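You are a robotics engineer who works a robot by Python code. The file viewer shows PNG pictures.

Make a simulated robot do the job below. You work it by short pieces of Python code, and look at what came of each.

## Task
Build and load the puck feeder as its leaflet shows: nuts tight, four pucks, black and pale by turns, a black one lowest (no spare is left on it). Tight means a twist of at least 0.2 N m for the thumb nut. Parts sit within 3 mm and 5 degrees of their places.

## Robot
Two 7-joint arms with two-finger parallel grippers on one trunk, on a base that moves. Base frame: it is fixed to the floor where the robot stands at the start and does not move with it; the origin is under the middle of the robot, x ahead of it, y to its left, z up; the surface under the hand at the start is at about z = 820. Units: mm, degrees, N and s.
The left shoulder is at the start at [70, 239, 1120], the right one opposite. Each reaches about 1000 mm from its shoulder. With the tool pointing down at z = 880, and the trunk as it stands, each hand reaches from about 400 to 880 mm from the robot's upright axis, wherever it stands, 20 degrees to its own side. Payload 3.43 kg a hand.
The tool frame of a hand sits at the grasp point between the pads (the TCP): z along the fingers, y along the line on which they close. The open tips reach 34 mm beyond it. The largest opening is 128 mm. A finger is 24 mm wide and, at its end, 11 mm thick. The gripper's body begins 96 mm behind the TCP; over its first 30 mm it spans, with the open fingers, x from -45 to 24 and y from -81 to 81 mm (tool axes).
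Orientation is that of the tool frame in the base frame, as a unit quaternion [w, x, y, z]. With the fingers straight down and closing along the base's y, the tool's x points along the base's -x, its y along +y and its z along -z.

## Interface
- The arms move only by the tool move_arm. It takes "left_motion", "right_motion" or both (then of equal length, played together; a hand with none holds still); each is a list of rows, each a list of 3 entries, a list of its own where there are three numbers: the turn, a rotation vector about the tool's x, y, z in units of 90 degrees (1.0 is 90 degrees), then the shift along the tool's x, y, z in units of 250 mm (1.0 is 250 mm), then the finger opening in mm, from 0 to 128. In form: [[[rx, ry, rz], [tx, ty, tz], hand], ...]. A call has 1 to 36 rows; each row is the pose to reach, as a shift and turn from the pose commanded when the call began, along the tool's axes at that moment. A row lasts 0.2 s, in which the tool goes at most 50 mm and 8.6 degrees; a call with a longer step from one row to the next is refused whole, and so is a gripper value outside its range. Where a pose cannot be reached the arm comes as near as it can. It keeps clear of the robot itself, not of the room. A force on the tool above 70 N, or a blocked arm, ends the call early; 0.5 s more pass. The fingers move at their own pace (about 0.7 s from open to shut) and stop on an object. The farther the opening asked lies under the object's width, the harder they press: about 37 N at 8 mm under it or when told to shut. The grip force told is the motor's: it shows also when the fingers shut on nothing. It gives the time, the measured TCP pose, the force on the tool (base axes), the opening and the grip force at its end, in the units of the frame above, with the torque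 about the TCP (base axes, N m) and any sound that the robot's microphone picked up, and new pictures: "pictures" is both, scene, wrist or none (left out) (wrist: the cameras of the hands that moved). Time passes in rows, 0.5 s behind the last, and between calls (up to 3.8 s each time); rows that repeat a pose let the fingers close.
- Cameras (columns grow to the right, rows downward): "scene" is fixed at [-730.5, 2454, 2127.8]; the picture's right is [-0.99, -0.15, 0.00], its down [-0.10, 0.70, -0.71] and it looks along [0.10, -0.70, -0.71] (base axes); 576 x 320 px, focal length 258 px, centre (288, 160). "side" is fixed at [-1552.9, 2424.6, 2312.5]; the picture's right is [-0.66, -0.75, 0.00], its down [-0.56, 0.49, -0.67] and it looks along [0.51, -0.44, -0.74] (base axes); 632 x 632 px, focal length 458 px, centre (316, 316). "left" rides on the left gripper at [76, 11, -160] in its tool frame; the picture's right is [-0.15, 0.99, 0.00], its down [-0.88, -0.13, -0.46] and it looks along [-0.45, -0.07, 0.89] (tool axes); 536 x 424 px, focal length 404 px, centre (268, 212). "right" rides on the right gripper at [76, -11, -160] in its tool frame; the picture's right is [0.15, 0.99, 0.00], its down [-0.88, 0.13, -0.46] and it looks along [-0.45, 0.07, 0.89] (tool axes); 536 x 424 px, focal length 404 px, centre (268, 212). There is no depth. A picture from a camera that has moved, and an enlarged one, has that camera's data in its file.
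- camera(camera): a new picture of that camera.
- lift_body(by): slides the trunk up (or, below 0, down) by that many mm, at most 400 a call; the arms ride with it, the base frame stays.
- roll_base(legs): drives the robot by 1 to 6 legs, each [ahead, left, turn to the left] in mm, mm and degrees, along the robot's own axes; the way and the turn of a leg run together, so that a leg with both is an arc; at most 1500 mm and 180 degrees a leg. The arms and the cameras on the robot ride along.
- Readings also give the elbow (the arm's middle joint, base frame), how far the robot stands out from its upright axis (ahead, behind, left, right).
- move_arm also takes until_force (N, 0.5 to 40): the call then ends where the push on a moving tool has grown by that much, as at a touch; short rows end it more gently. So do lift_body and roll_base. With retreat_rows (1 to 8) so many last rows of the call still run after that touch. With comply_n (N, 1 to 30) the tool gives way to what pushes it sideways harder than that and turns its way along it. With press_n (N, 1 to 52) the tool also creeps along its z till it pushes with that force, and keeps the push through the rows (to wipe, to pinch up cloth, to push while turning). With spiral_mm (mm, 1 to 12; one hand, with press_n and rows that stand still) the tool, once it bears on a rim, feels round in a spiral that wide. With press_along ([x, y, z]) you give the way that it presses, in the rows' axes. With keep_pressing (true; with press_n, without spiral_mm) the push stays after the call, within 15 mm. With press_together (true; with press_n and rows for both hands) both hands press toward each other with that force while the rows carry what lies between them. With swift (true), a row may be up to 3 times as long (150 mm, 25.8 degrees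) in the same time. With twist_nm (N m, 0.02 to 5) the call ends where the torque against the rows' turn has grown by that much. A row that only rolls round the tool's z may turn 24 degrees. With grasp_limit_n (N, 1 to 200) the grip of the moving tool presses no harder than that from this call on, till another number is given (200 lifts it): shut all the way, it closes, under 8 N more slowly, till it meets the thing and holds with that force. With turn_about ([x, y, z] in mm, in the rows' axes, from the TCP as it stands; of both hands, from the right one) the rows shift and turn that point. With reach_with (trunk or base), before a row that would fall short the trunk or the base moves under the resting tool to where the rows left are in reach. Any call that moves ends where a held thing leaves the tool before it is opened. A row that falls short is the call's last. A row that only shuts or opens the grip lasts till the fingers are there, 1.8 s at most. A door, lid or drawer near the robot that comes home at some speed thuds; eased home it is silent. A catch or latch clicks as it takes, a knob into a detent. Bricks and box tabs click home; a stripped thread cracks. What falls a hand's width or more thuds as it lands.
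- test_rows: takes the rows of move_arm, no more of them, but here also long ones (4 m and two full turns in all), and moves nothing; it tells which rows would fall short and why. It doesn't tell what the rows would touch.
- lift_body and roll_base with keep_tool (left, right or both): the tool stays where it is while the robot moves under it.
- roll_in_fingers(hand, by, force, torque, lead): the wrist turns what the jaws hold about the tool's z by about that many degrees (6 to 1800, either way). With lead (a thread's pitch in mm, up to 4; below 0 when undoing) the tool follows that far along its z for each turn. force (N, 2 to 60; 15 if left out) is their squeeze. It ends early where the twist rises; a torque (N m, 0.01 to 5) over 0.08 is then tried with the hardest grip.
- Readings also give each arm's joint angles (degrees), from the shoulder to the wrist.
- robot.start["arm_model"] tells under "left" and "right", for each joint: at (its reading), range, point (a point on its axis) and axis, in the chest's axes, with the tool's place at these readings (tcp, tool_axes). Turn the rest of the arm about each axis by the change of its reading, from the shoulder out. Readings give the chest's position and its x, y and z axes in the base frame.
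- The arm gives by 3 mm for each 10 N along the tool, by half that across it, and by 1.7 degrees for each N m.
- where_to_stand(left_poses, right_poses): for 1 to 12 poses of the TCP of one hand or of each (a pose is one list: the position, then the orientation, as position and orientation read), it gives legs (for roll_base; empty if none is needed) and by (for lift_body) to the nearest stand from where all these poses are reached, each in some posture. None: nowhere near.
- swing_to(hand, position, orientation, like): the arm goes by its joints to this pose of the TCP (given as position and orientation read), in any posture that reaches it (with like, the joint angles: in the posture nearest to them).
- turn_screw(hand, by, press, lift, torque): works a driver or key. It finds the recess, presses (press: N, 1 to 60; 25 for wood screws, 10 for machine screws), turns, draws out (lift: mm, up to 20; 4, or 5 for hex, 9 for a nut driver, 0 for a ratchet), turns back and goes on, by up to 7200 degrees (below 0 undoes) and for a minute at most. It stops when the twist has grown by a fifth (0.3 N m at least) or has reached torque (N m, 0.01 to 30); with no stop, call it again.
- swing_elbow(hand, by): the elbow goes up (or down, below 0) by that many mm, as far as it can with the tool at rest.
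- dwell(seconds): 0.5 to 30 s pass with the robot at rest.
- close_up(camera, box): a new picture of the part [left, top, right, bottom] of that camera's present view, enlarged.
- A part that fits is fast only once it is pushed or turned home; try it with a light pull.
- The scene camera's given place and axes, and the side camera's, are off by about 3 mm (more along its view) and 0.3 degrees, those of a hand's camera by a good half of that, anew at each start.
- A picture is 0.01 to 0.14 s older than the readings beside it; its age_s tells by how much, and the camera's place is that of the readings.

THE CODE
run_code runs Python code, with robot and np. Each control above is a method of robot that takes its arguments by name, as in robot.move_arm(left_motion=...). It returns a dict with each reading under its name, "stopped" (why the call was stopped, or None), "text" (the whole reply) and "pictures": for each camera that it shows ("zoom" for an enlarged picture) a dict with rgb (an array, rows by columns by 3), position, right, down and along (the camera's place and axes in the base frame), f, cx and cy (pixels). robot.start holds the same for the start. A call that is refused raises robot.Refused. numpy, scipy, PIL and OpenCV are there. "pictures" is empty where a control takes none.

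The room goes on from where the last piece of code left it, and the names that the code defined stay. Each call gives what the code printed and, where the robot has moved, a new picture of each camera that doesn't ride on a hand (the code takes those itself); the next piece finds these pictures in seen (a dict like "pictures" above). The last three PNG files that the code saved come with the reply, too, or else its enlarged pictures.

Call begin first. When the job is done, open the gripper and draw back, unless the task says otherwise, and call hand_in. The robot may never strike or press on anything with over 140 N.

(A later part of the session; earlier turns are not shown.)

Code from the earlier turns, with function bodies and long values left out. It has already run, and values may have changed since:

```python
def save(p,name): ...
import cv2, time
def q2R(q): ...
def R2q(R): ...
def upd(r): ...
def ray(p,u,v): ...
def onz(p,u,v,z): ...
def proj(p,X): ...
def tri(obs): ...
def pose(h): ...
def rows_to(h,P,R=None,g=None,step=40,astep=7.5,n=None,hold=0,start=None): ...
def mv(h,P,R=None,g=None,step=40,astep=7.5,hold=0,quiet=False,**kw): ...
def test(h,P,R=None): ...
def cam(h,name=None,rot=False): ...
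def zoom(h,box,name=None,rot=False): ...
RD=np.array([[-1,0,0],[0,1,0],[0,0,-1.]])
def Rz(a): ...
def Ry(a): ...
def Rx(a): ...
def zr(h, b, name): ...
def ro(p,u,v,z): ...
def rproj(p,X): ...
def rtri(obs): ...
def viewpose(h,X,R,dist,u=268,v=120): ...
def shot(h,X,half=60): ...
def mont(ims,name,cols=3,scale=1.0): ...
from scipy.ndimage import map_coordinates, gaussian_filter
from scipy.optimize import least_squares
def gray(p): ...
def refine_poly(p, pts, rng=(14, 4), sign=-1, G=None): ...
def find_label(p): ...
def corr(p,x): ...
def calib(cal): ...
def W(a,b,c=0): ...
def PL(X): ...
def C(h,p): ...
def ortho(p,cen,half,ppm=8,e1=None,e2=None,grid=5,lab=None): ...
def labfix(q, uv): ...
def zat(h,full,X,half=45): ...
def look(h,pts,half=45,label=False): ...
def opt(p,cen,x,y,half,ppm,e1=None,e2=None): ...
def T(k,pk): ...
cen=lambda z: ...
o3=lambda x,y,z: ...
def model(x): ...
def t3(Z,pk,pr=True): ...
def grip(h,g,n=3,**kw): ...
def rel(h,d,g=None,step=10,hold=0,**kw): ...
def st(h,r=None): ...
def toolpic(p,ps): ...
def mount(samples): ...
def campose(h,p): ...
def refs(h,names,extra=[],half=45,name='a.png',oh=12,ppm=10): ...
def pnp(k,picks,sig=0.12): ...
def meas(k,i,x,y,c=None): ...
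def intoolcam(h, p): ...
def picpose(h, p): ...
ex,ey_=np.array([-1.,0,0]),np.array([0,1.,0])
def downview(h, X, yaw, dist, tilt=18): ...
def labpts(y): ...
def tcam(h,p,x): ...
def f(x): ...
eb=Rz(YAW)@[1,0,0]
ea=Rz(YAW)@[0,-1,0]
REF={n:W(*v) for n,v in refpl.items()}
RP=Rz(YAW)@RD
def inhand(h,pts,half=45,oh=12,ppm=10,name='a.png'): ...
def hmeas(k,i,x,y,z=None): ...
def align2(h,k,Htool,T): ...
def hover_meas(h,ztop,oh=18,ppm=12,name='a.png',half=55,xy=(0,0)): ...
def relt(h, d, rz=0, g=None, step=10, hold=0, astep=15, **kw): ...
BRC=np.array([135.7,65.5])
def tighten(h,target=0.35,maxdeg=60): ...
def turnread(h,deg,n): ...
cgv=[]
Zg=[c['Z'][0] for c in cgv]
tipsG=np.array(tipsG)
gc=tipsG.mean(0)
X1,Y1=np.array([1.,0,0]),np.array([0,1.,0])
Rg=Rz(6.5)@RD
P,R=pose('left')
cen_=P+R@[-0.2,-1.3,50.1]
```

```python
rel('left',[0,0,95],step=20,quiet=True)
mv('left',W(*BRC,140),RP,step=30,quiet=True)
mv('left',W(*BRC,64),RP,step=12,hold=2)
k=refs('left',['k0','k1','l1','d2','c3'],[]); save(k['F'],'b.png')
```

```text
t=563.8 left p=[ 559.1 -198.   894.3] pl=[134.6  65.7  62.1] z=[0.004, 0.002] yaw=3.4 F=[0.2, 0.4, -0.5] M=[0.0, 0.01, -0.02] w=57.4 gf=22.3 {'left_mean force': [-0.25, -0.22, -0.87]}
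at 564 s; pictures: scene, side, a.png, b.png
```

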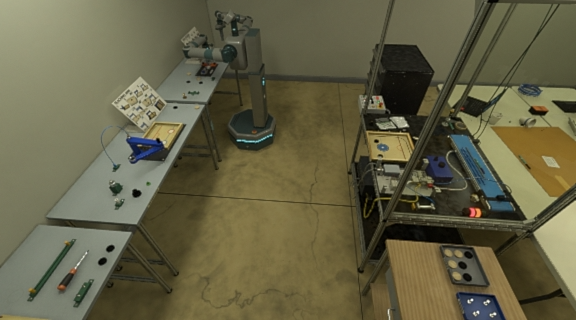

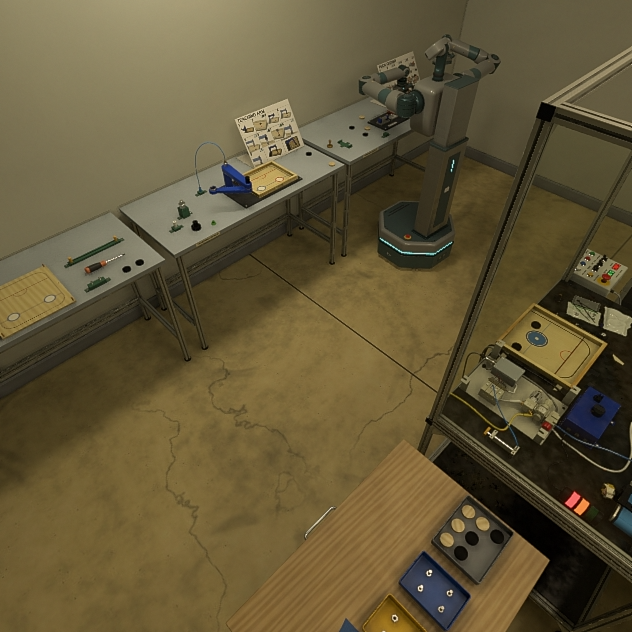

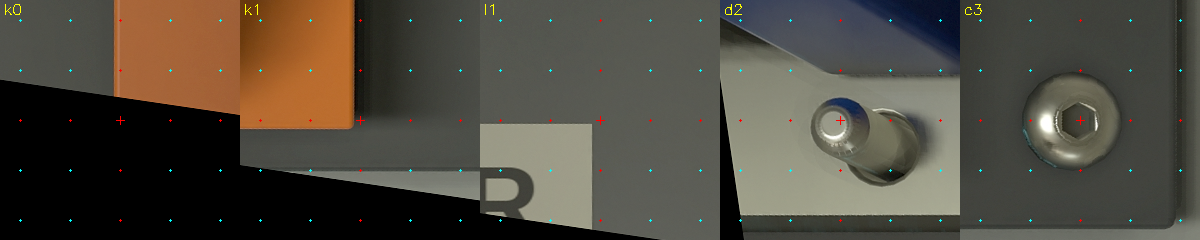

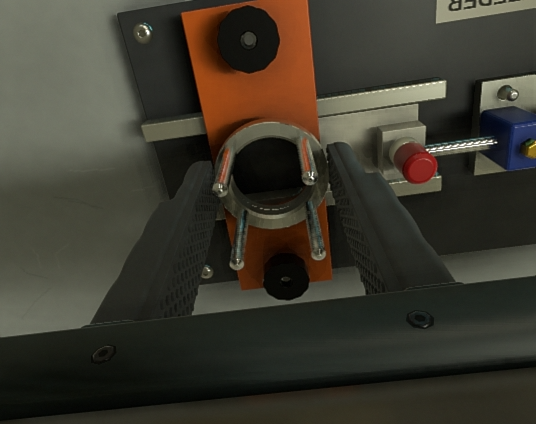

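```python
pnp(k,{2:(112,124),3:(113,123.5),1:(114,129)},sig=0.2)
Pp,Rp=picpose('left',corr(k['F'],k['fix'])); nb_=PL(Pp+Rp@[-0.2,0,41.5]); print(nb_,Rp[:,2]*100,np.degrees(np.arctan2(-Rp[1,0],-Rp[0,0])))
d=np.array([135.7,65.2])-nb_[:2]
rel('left',ea*d[0]+eb*d[1],hold=1)
r=rel('left',[0,0,-15],step=1,until_force=5)
k=refs('left',['k1','l1'],[W(135.7,65.2,25)],half=110,oh=36,ppm=6); save(k['F'],'b.png')
```

```text
fix [-0.37  0.43  0.55 -0.04  0.01 -0.12] res [-0.06 -0.11  0.02 -0.01  0.02  0.14]
[134.26  65.41  20.23] [   0.12    0.33 -100.  ] 3.421876283780694
t=564.3 left p=[ 557.7 -199.9  894.4] pl=[136.4  64.2  62.2] z=[0.004, 0.002] yaw=3.4 F=[-0.1, -0.4, -0.9] M=[-0.01, 0.02, 0.03] w=57.4 gf=22.1
t=567.7 left p=[ 557.8 -201.2  885.6] pl=[137.7  64.3  53.4] z=[0.004, -0.002] yaw=3.4 F=[0.4, 0.8, 0.7] M=[-0.02, -0.03, 0.02] w=57.4 gf=21.6 STOP:stopped in row 15 (left hand): the force on the tool changed by as much as was asked; the commanded pose now lies on the row's line, as far along as the tool got
at 568 s; pictures: scene, side, a.png, b.png
```

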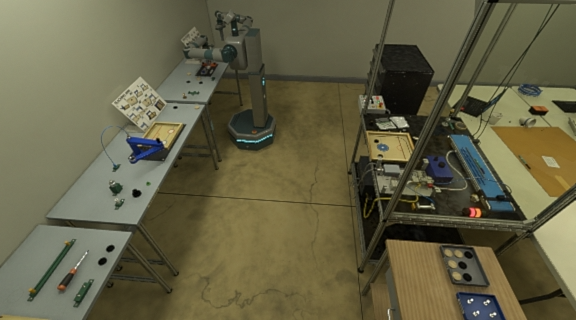

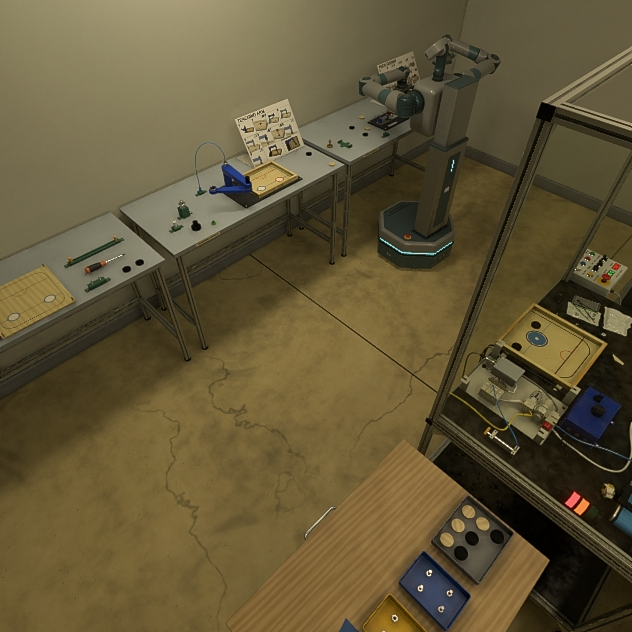

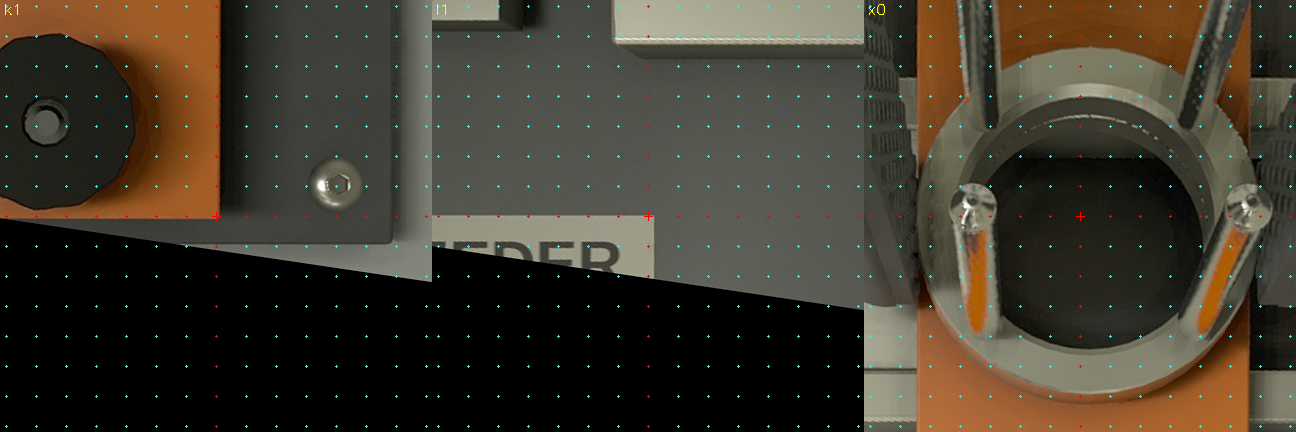

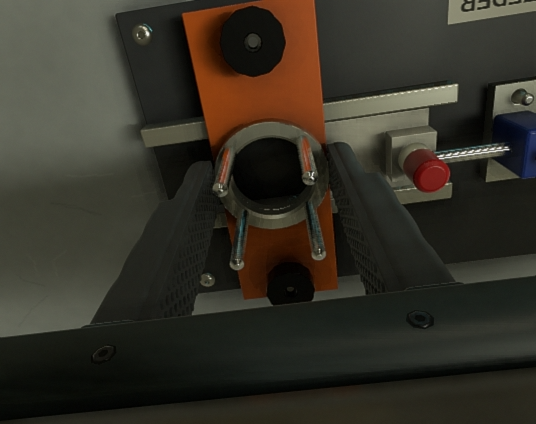

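```python
grip('left',66,3)
rel('left',[0,0,90],step=12,quiet=True)
P,R=downview('left',W(135.7,65.2,25),3.3,300); print(PL(P))
mv('left',P,R,g=110,hold=2,step=20)
k=look('left',[W(135.7,65.2,25)],90,label=False)
mont([ortho(k['Z'][0],W(135.7,65.2,c),36,7) for c in (26,73)],'a.png',2); save(k['F'],'b.png'); print(PL(k['F']['position']))
```

```text
t=568.7 left p=[ 557.7 -201.4  885.6] pl=[137.9  64.2  53.4] z=[0.002, 0.0] yaw=3.4 F=[-0.3, -0.5, 0.0] M=[0.0, 0.01, -0.02] w=66.3 gf=0.1 {'left_mean force': [-0.07, 0.14, 0.25]}
[146.69  88.04 149.35]
t=572.4 left p=[ 581.5 -210.5  979.8] pl=[148.3  87.4 147.6] z=[-0.312, -0.019] yaw=3.4 F=[0.0, 1.2, -1.1] M=[0.0, 0.0, 0.01] w=110.1 gf=0.1 {'left_mean force': [0.33, 0.11, 0.1]}
[137.03  64.76 325.07]
at 572 s; pictures: scene, side, a.png, b.png
```

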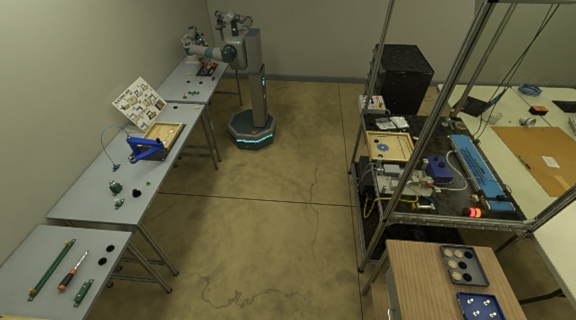

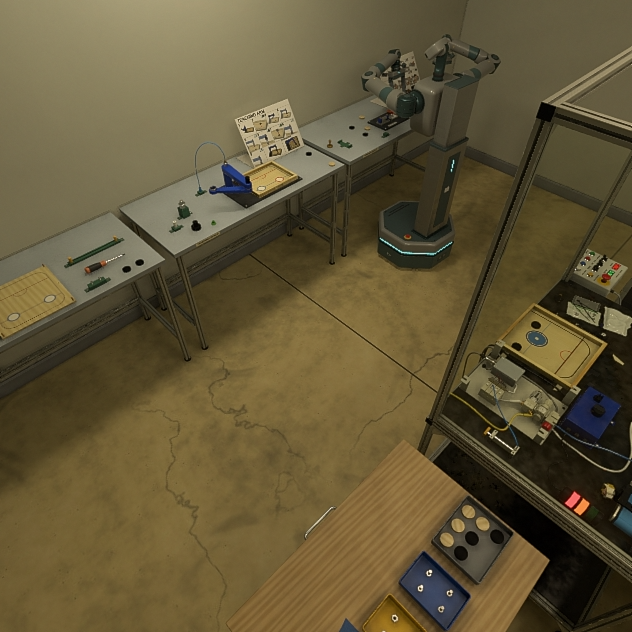

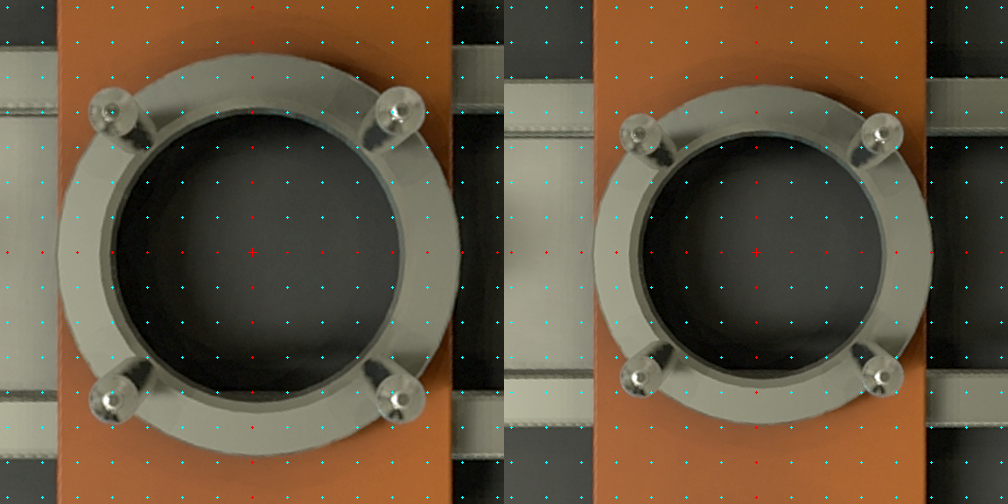

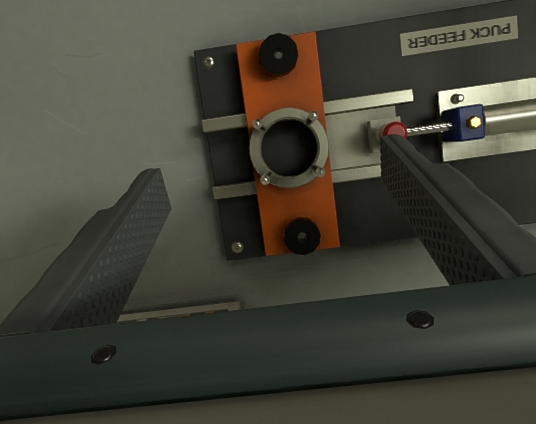

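```python
PK={'b1':np.array([646,176,830.]),'b2':np.array([512,177,830.]),'p1':np.array([565,100,830.]),'p2':np.array([710,9,830.])}
mv('left',[540,120,1020],RD,g=128,hold=2)
u1=look('left',list(PK.values()),50)
mv('left',[610,190,1020],Rz(-90)@RD,hold=2)
u2=look('left',list(PK.values()),50)
mont([ortho(u['Z'][i],X,28,5,X1,Y1,lab=n) for u in (u1,u2) for i,(n,X) in enumerate(PK.items())],'a.png',4)
```

```text
t=574.9 left p=[ 541.5  120.1 1021.3] pl=[-184.    66.3  189.1] z=[0.002, 0.002] yaw=-0.0 F=[0.3, -0.5, 0.1] M=[0.0, 0.01, -0.01] w=128.0 gf=0.0 {'left_mean force': [-0.19, 0.34, -0.57]}
t=578.1 left p=[ 610.5  191.2 1018.5] pl=[-251.   139.3  186.3] z=[0.001, 0.001] yaw=-90.2 F=[0.2, -0.4, 0.1] M=[0.03, 0.0, -0.01] w=128.0 gf=0.1 {'left_mean force': [0.25, 0.4, -0.08]}
at 578 s; pictures: scene, side, a.png
```

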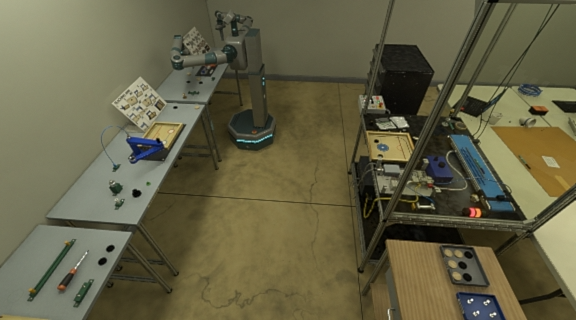

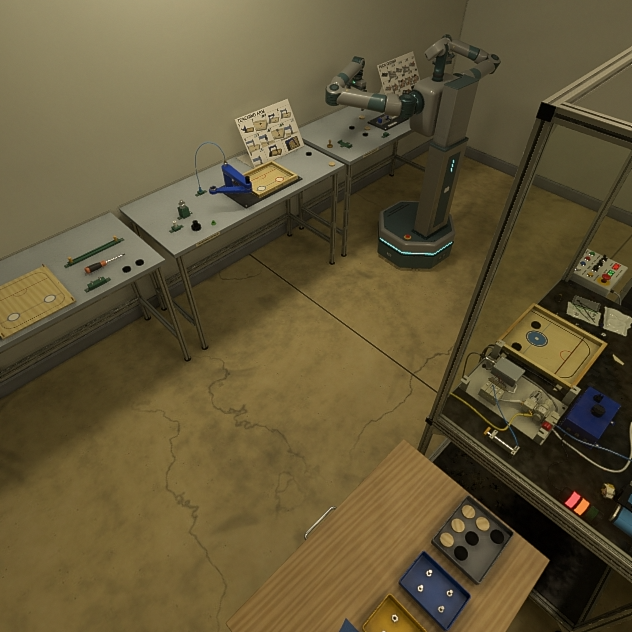

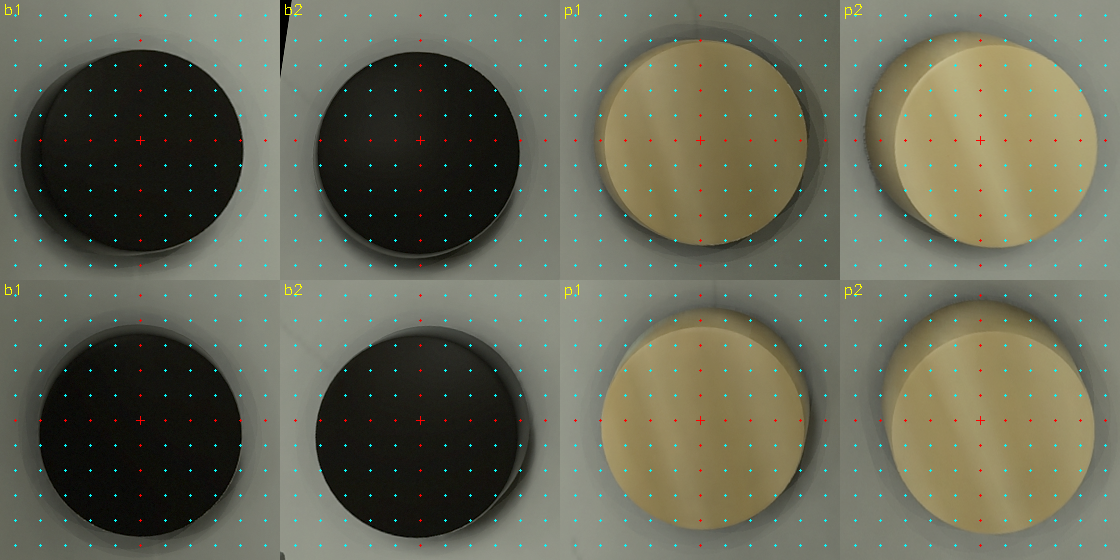

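```python
PK={'b1':np.array([646.3,173.5,830.5]),'b2':np.array([511.5,174.3,830.5]),'p1':np.array([565.8,99.2,830.5]),'p2':np.array([712.8,7,830.5])}
def circ_in_tool(h,z,r0=20,name='a.png',arc=(-75,75),kind='black'):
    full=cam(h); t=intoolcam(h,full); X=np.array([0,0,z]); zz=intoolcam(h,zat(h,t,X,75))
    ppm=7; oh=30; o=ortho(zz,X,oh,ppm,ex,ey_,grid=0); f=o.astype(float)
    G=gaussian_filter(-f.mean(2) if kind=='black' else (f[...,0]-f[...,2]),1.2)
    c=np.array([oh*ppm,oh*ppm],float); r=r0*ppm
    for rng in (7,2,1.5):
        pts=[]
        for a in np.radians(np.linspace(arc[0],arc[1],40)):
            s=np.arange(r-rng*ppm,r+rng*ppm,0.5); dv=np.array([np.cos(a),np.sin(a)])
            v=map_coordinates(G,[c[1]+s*dv[1]-.5,c[0]+s*dv[0]-.5],order=1,mode='nearest'); pts.append(c+dv*s[np.argmin(np.gradient(v))])
        pts=np.array(pts); sol=least_squares(lambda x:np.r_[np.linalg.norm(pts-x[:2],axis=1)-x[2],(x[2]-r0*ppm)*3],[*c,r],loss='soft_l1'); c=sol.x[:2]; r=sol.x[2]
    o=np.ascontiguousarray(o); cv2.circle(o,(int(c[0]*16),int(c[1]*16)),int(r*16),(255,0,0),1,cv2.LINE_AA,4)
    if name: mont([full['rgb'],o],name,2)
    out=np.array([-(c[0]/ppm-oh),oh-c[1]/ppm,z]); print('centre in tool',out,'r',round(r/ppm,2),'rms',round(np.std(sol.fun[:-1])/ppm,2)); return out,np.std(sol.fun[:-1])/ppm
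def pick_puck(n,kind,yaw=3.3):
    X=PK[n]; R=Rz(yaw)@RD
    mv('left',[X[0],X[1],960],R,g=56,quiet=True)
    mv('left',[X[0],X[1],876],R,step=15,hold=2)
    c,rms=circ_in_tool('left',pose('left')[0][2]-X[2],name='b.png',kind=kind)
    assert np.linalg.norm(c[:2])<5 and rms<0.4
    relt('left',[c[0]+0.0,c[1],pose('left')[0][2]-858.5],step=5,hold=2)
    grip('left',0,4,grasp_limit_n=15)
    zg=pose('left')[0][2]
    rel('left',[0,0,30],step=8,hold=1)
    c,rms=circ_in_tool('left',zg-X[2],name='a.png',arc=(-50,50),kind=kind)
    return c
cpk=pick_puck('b2','black')
```

```text
t=582.8 left p=[511.8 175.1 875.2] pl=[-240.6   39.8   43. ] z=[0.002, -0.002] yaw=3.4 F=[-0.4, 0.4, 0.0] M=[0.0, 0.01, -0.03] w=55.8 gf=0.1 {'left_mean force': [-0.06, 0.1, -0.43]}
centre in tool [-0.58  0.08 44.7 ] r 20.0 rms 0.04
t=584.1 left p=[512.9 174.5 859.1] pl=[-239.9   40.9   26.9] z=[0.002, -0.002] yaw=3.3 F=[0.3, -0.2, -0.1] M=[-0.04, -0.03, 0.01] w=55.8 gf=0.2 {'left_mean force': [0.38, 0.03, -0.23]}
t=585.9 left p=[513.1 173.8 857.6] pl=[-239.2   41.1   25.4] z=[-0.006, -0.0] yaw=3.3 F=[-0.2, -0.6, -0.1] M=[0.01, 0.04, -0.05] w=39.9 gf=13.0 {'left_mean force': [-0.14, -0.09, -0.17]}
t=587.2 left p=[512.6 174.3 888.1] pl=[-239.8   40.6   55.9] z=[-0.006, -0.0] yaw=3.3 F=[0.3, -0.5, 0.2] M=[-0.01, -0.04, 0.02] w=39.9 gf=12.7
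centre in tool [ 0.41  0.16 27.1 ] r 20.0 rms 0.02
at 587 s; pictures: scene, side, b.png, a.png
```

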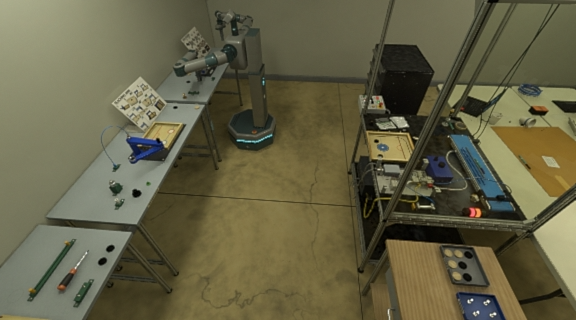

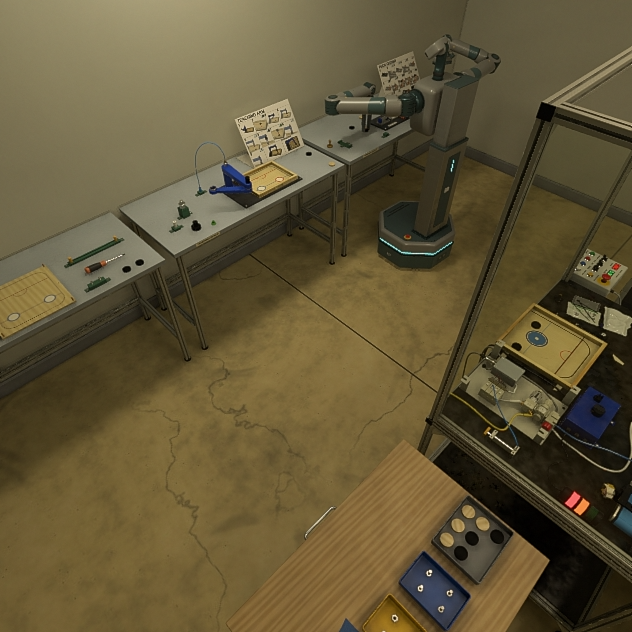

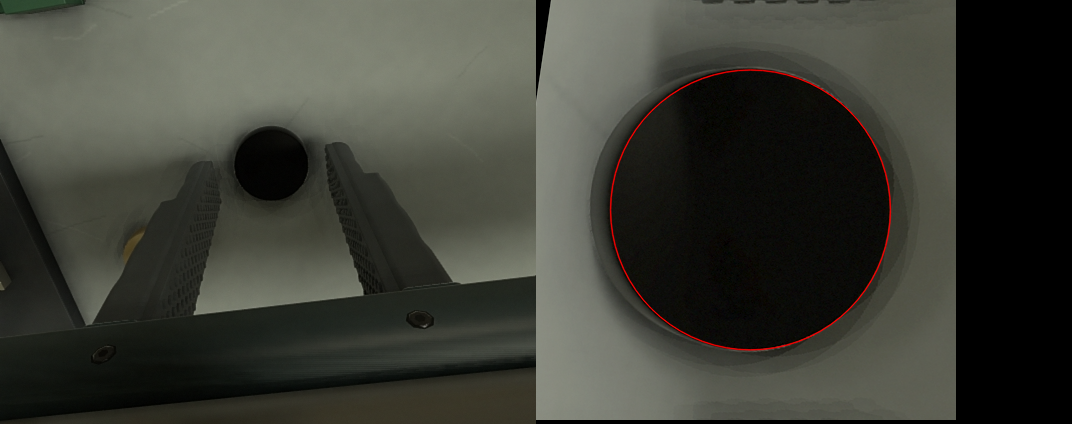

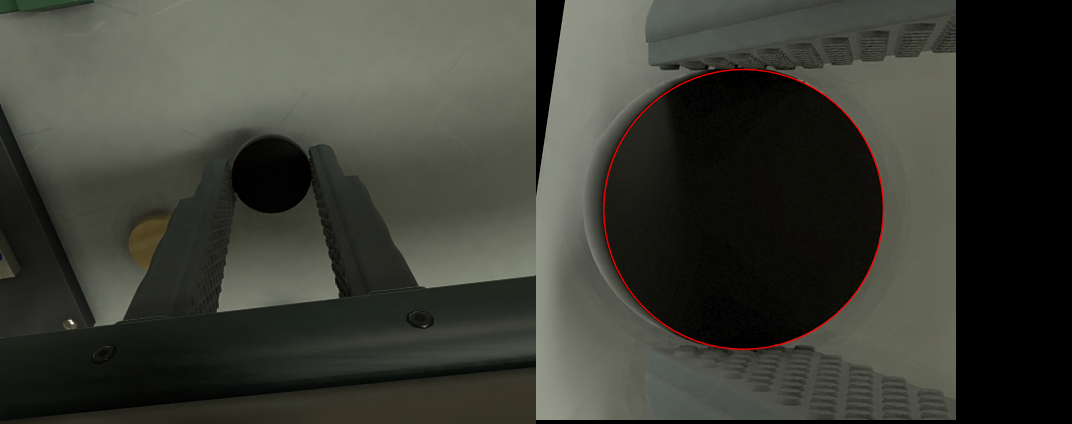

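```python
CG=np.array([136.4,64.7])
def to_cage(c=118):
    rel('left',[0,0,985-pose('left')[0][2]],step=25,quiet=True)
    mv('left',W(*CG,152),RP,step=30,quiet=True)
    mv('left',W(*CG,c),RP,step=12,hold=2)
    k=refs('left',['k0','k1','l1','l2','d2'],[]); save(k['F'],'b.png'); return k
k=to_cage()
```

```text
t=592.7 left p=[ 558.3 -199.8  951.3] pl=[136.3  64.8 119.1] z=[0.0, -0.002] yaw=3.2 F=[0.3, -0.6, 0.1] M=[-0.01, -0.01, -0.01] w=39.9 gf=13.8 {'left_mean force': [0.22, 0.31, -0.16]}
at 593 s; pictures: scene, side, a.png, b.png
```

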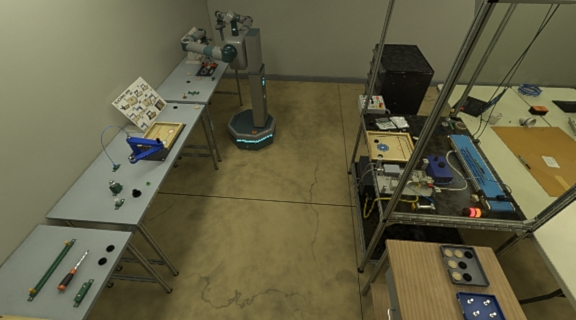

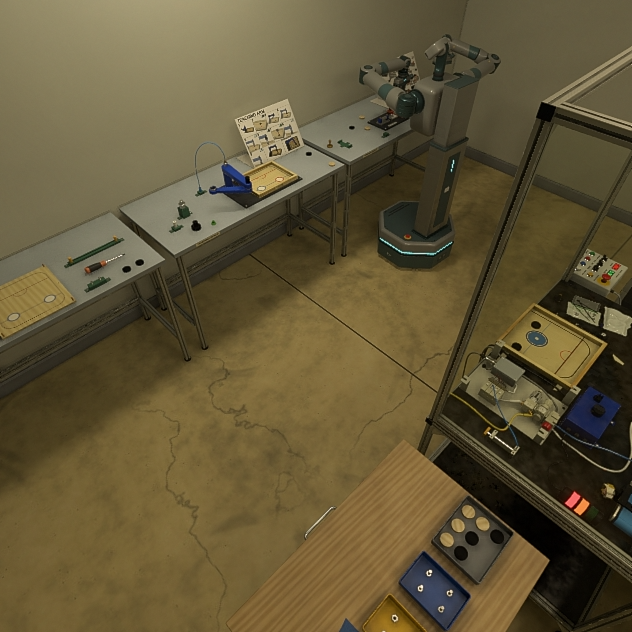

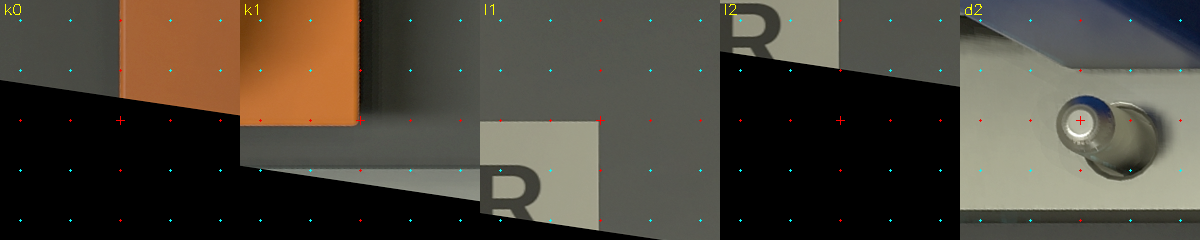

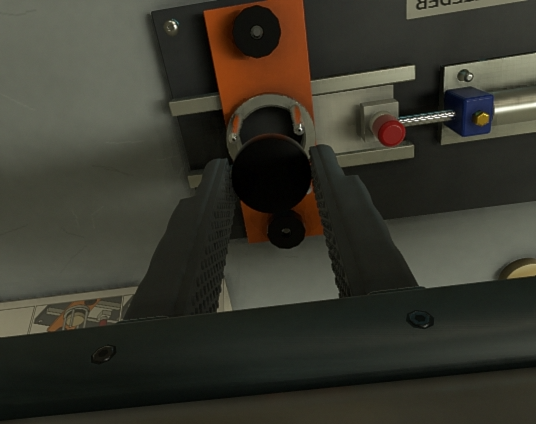

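```python
REF['k1']=W(164.8,-14.95,17); k['pts'][1]=W(164.7,-14.5,17)
def center_on_cage(k,picks,ct,zb):
    pnp(k,picks,sig=0.15)
    Pp,Rp=picpose('left',corr(k['F'],k['fix'])); nb_=PL(Pp+Rp@[ct[0],ct[1],zb]); print('part',nb_,Rp[:,2]*100,np.degrees(np.arctan2(-Rp[1,0],-Rp[0,0])))
    d=CG-nb_[:2]
    if np.linalg.norm(d)>0.3: rel('left',ea*d[0]+eb*d[1],hold=1)
    return nb_
nb_=center_on_cage(k,{1:(118.5,121.5),2:(118.5,121.5),4:(119.5,122)},cpk,38)
p0=pose('left')[0]
r=mv('left',p0+[0,0,-45],pose('left')[1],step=3,until_force=2.5)
k=refs('left',['k1','l1','d2'],[]); save(k['F'],'b.png')
```

```text
fix [-0.09  0.14 -0.06 -0.02 -0.   -0.  ] res [ 0.01 -0.   -0.04 -0.01  0.03  0.02]
part [136.41  64.42  80.25] [   0.1   -0.1 -100. ] 3.28226945947882
t=596.4 left p=[ 558.7 -199.9  905.4] pl=[136.5  65.2  73.2] z=[0.0, -0.002] yaw=3.2 F=[0.8, 0.0, 0.4] M=[0.01, 0.03, 0.01] w=39.9 gf=13.0
at 596 s; pictures: scene, side, a.png, b.png
```

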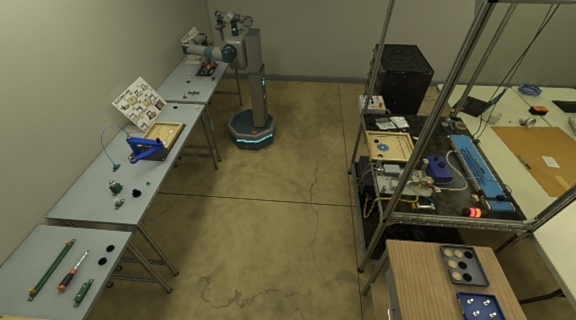

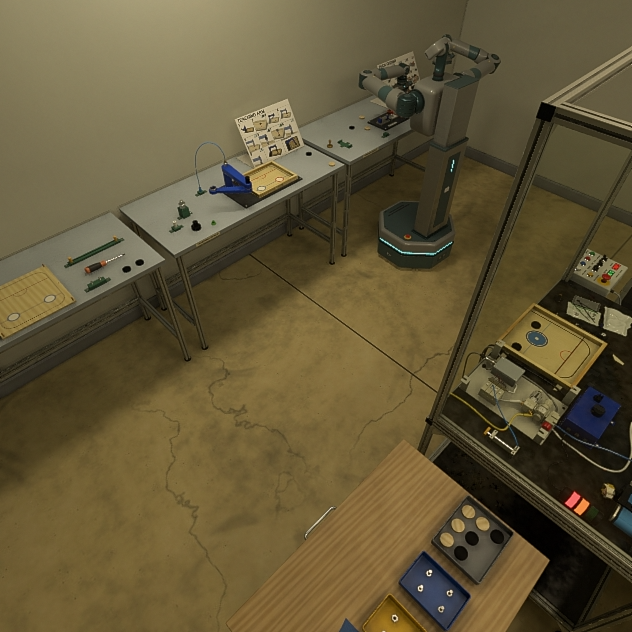

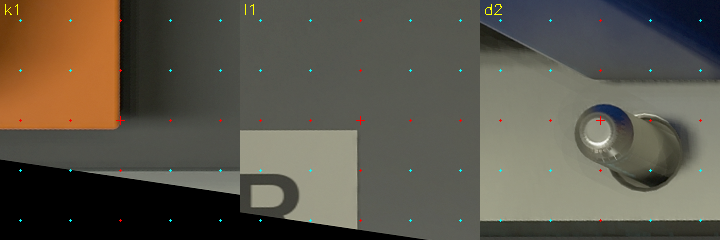

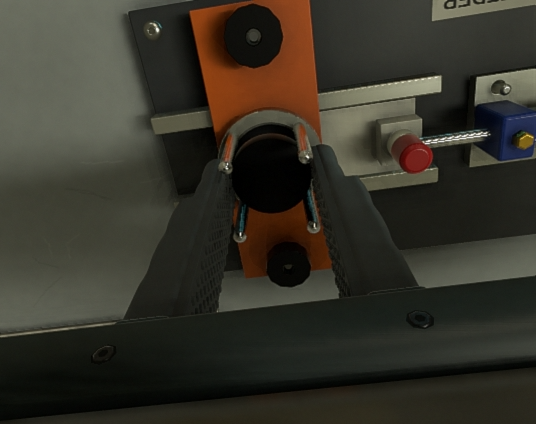

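```python
nb_=center_on_cage(k,{0:(120,129.5),1:(117.5,130),2:(118.5,131)},cpk,38)
r=rel('left',[0,0,-17],step=1.2,until_force=2.5)
save(cam('left'),'b.png')
```

```text
fix [ 0.03  0.55  0.5  -0.07 -0.01  0.04] res [ 0.05 -0.01 -0.09 -0.03  0.04  0.06]
part [136.16  64.95  35.75] [   0.1   -0.2 -100. ] 3.287881836919083
t=596.9 left p=[ 558.6 -199.9  905.2] pl=[136.5  65.1  73. ] z=[0.0, -0.002] yaw=3.2 F=[-0.1, 0.1, 0.1] M=[-0.02, -0.02, 0.0] w=39.9 gf=12.7
t=600.6 left p=[ 557.3 -201.2  891.1] pl=[137.7  63.8  58.9] z=[0.0, -0.002] yaw=3.2 F=[0.7, 0.6, 0.9] M=[0.04, -0.04, -0.01] w=40.2 gf=13.1 STOP:stopped in row 15 (left hand): the force on the tool changed by as much as was asked; the commanded pose now lies on the row's line, as far along as the tool got
at 601 s; pictures: scene, side, b.png
```

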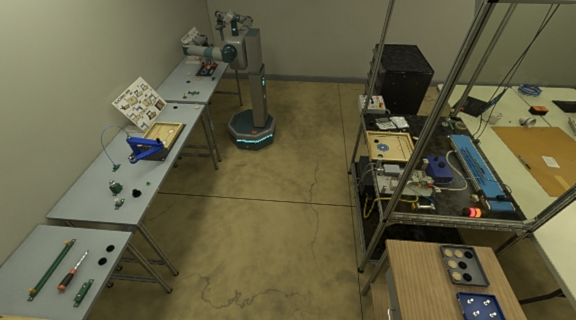

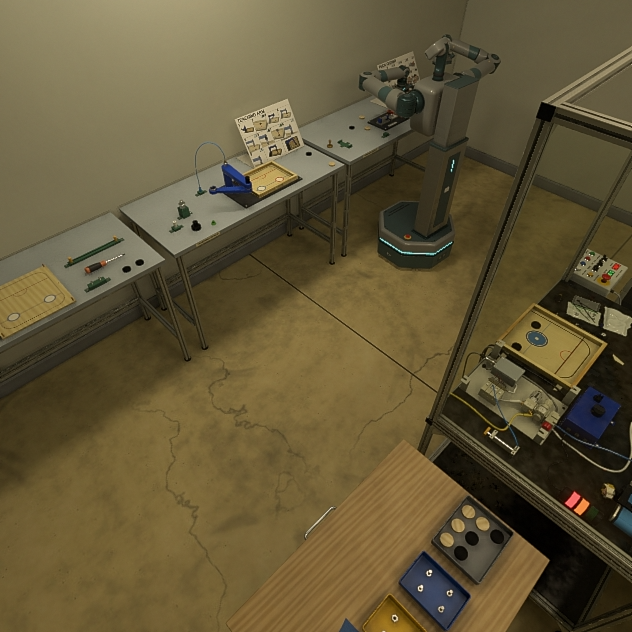

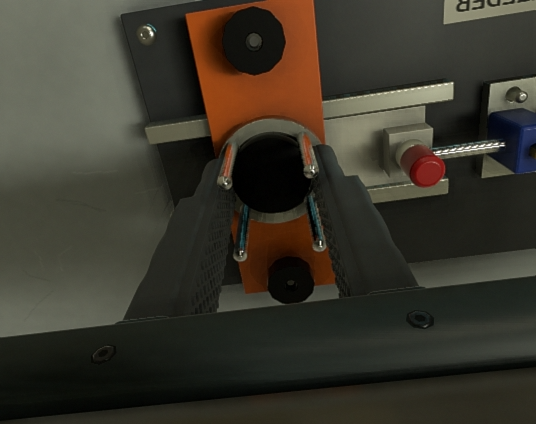

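```python
def inspect(c,name='a.png'):
    P,R=downview('left',W(*CG,25),3.3,300)
    mv('left',P,R,hold=2,step=20,quiet=True)
    k=look('left',[W(*CG,25)],80)
    o=ortho(k['Z'][0],W(*CG,c),32,7,grid=0); return k,np.clip(255*(o/255.)**0.7,0,255)
rel('left',[0,0,0.6],quiet=True)
grip('left',50,3)
k0_=look('left',[W(*CG,20)],80)
rel('left',[0,0,85],step=10)
kk,o=inspect(10)
mont([np.clip(255*(k0_['Z'][0]['rgb']/255.)**0.5,0,255),o],'a.png',2)
```

```text
t=601.8 left p=[ 559.7 -200.9  893. ] pl=[137.5  66.2  60.8] z=[-0.002, -0.002] yaw=3.2 F=[-0.6, -0.3, 0.2] M=[0.0, -0.01, 0.01] w=50.1 gf=0.0 {'left_mean force': [-0.23, -0.19, -0.45]}
t=604.2 left p=[ 557.8 -200.7  977.1] pl=[137.2  64.3 144.9] z=[-0.002, -0.002] yaw=3.2 F=[-0.1, 0.6, 0.8] M=[0.01, 0.03, 0.03] w=50.1 gf=0.2
at 605 s; pictures: scene, side, a.png
```

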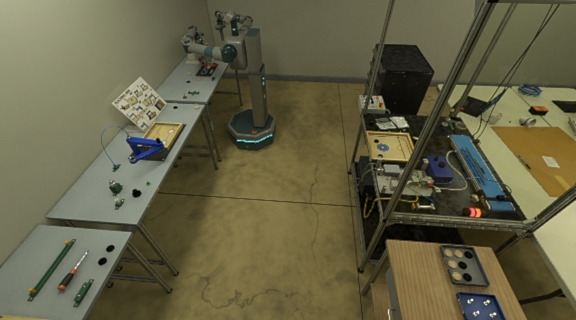

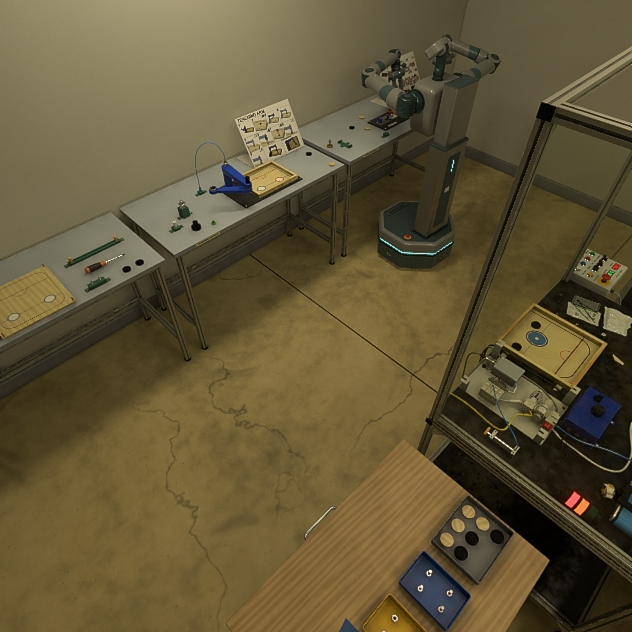

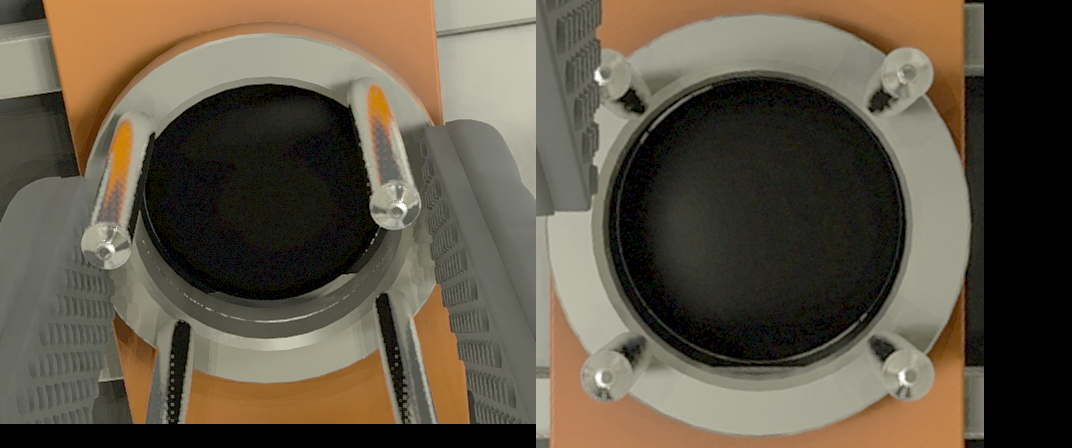

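```python
cpk=pick_puck('p1','pale')
import shutil; shutil.copy('a.png','c.png')
k=to_cage()
```

```text
t=610.4 left p=[568.6  98.3 876.5] pl=[-160.7   92.2   44.3] z=[-0.0, 0.008] yaw=3.4 F=[-0.5, -0.3, 0.6] M=[0.04, 0.0, -0.06] w=55.8 gf=0.0 {'left_mean force': [0.26, 0.03, -0.04]}
centre in tool [ 1.38 -0.59 46.  ] r 20.23 rms 0.07
t=611.7 left p=[564.5  99.4 857.1] pl=[-162.    88.1   24.9] z=[0.002, 0.008] yaw=3.4 F=[0.0, -0.5, -0.8] M=[0.04, 0.02, -0.01] w=55.8 gf=0.2 {'left_mean force': [0.11, -0.26, -0.3]}
t=613.5 left p=[564.1  99.7 857.1] pl=[-162.3   87.7   24.9] z=[-0.0, 0.006] yaw=3.4 F=[0.1, -0.6, -0.3] M=[0.0, -0.01, -0.02] w=40.1 gf=13.1 {'left_mean force': [-0.06, -0.06, 0.18]}
t=614.9 left p=[565.4  98.5 887.7] pl=[-161.1   89.    55.5] z=[0.002, 0.006] yaw=3.4 F=[0.2, 0.0, 0.4] M=[0.01, -0.01, 0.0] w=40.1 gf=12.9
centre in tool [ 0.16  0.15 26.6 ] r 20.0 rms 0.02
t=620.0 left p=[ 557.5 -200.   948.6] pl=[136.5  64.  116.4] z=[-0.002, -0.002] yaw=3.0 F=[0.5, -0.8, -0.5] M=[0.02, 0.04, 0.01] w=40.1 gf=12.3 {'left_mean force': [0.32, -0.01, -0.33]}
at 620 s; pictures: scene, side, c.png, a.png, b.png
```

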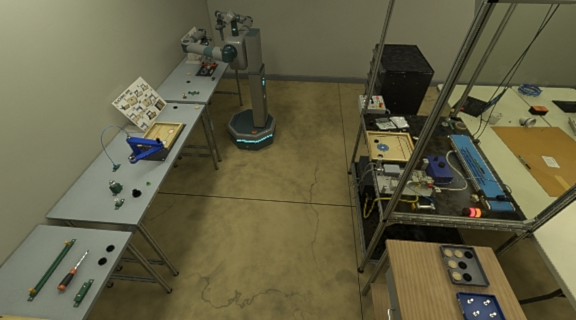

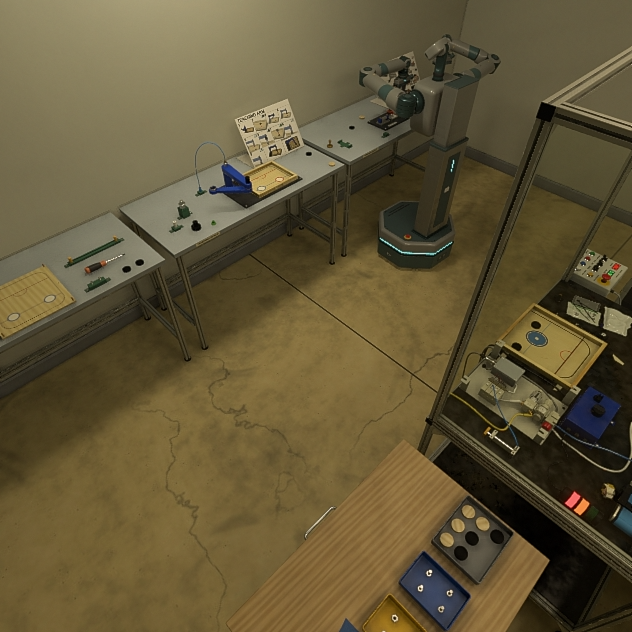

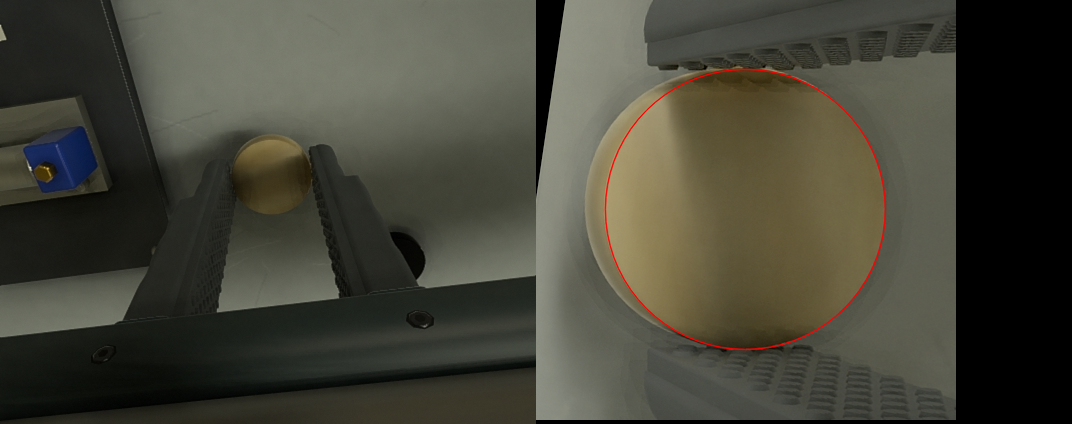

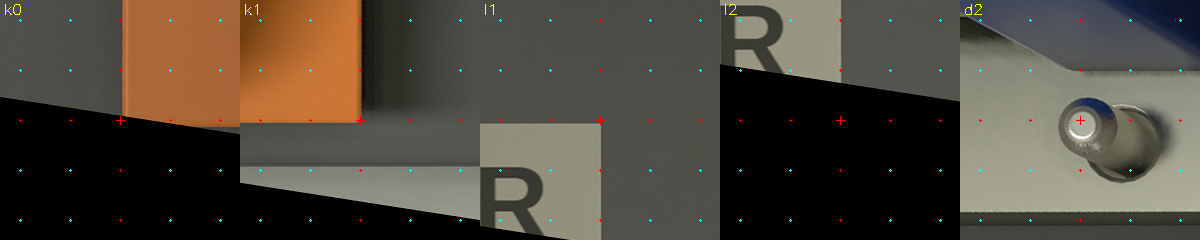

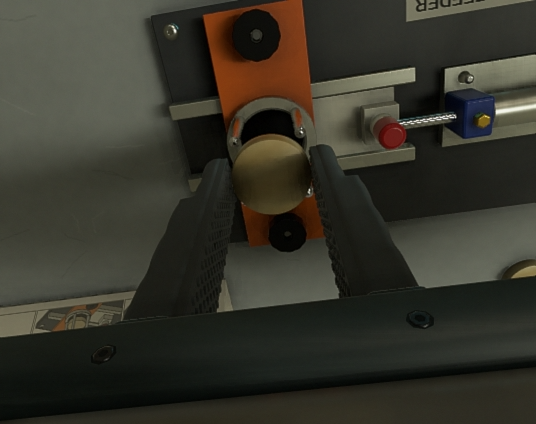

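```python
nb_=center_on_cage(k,{1:(121.5,123),2:(121,123.5),4:(121.5,124.5)},cpk,37.5)
r=rel('left',[0,0,-45],step=3,until_force=2.5)
if not r['stopped']: r=rel('left',[0,0,-17],step=1.2,until_force=2.5)
save(cam('left'),'b.png')
```

```text
fix [ 0.1   0.19  0.07 -0.02  0.    0.03] res [ 0.02 -0.01 -0.04 -0.03  0.02  0.04]
part [136.43  63.17  79.29] [  -0.38   -0.14 -100.  ] 2.8274142443512553
t=620.7 left p=[ 558.7 -200.6  950.3] pl=[137.2  65.2 118.1] z=[-0.004, -0.0] yaw=3.0 F=[0.5, -0.5, 0.1] M=[0.02, 0.04, 0.0] w=40.1 gf=12.9
t=624.4 left p=[ 559.6 -199.4  905.8] pl=[136.   66.2  73.6] z=[-0.004, -0.0] yaw=3.0 F=[0.3, 0.1, -0.2] M=[0.02, 0.02, -0.01] w=40.1 gf=12.8
t=627.8 left p=[ 558.5 -200.1  891.1] pl=[136.7  65.   58.9] z=[-0.002, -0.0] yaw=3.0 F=[-0.4, 0.9, 2.2] M=[0.01, -0.06, 0.0] w=40.1 gf=13.0 STOP:stopped in row 15 (left hand): the force on the tool changed by as much as was asked; the commanded pose now lies on the row's line, as far along as the tool got
at 628 s; pictures: scene, side, b.png
```

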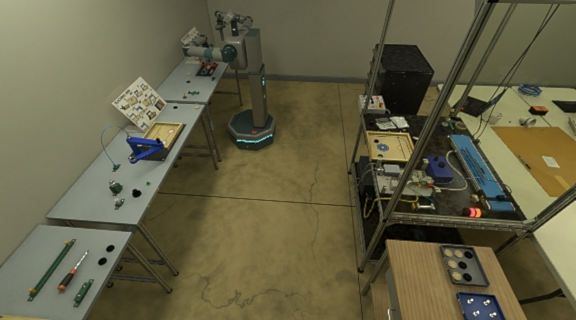

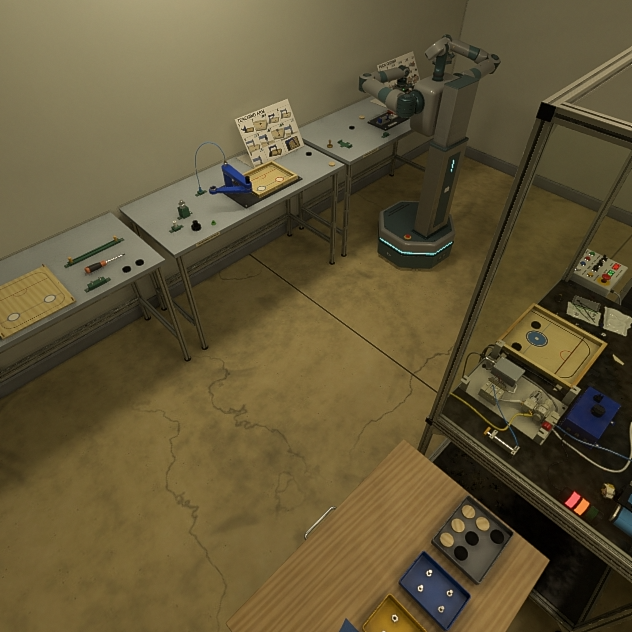

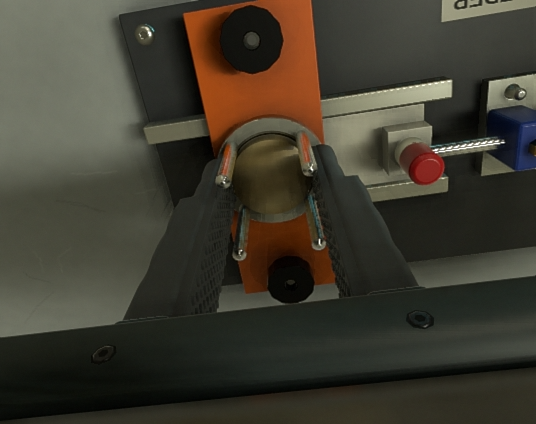

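```python
rel('left',[0,0,0.8],quiet=True)
grip('left',50,3)
k0_=look('left',[W(*CG,20)],80)
rel('left',[0,0,85],step=10)
kk,o=inspect(20)
mont([np.clip(255*(k0_['Z'][0]['rgb']/255.)**0.7,0,255),o],'a.png',2)
```

```text
t=629.7 left p=[ 558.4 -199.7  892.1] pl=[136.2  64.9  59.9] z=[-0.004, -0.0] yaw=3.0 F=[-0.5, -0.3, -0.6] M=[0.0, 0.02, 0.03] w=50.0 gf=0.1 {'left_mean force': [-0.06, 0.27, -0.28]}
t=632.0 left p=[ 559.7 -200.   976.1] pl=[136.6  66.2 143.9] z=[-0.004, -0.0] yaw=3.0 F=[-0.2, 0.3, -0.7] M=[0.0, -0.03, -0.01] w=50.0 gf=0.1
at 633 s; pictures: scene, side, a.png
```

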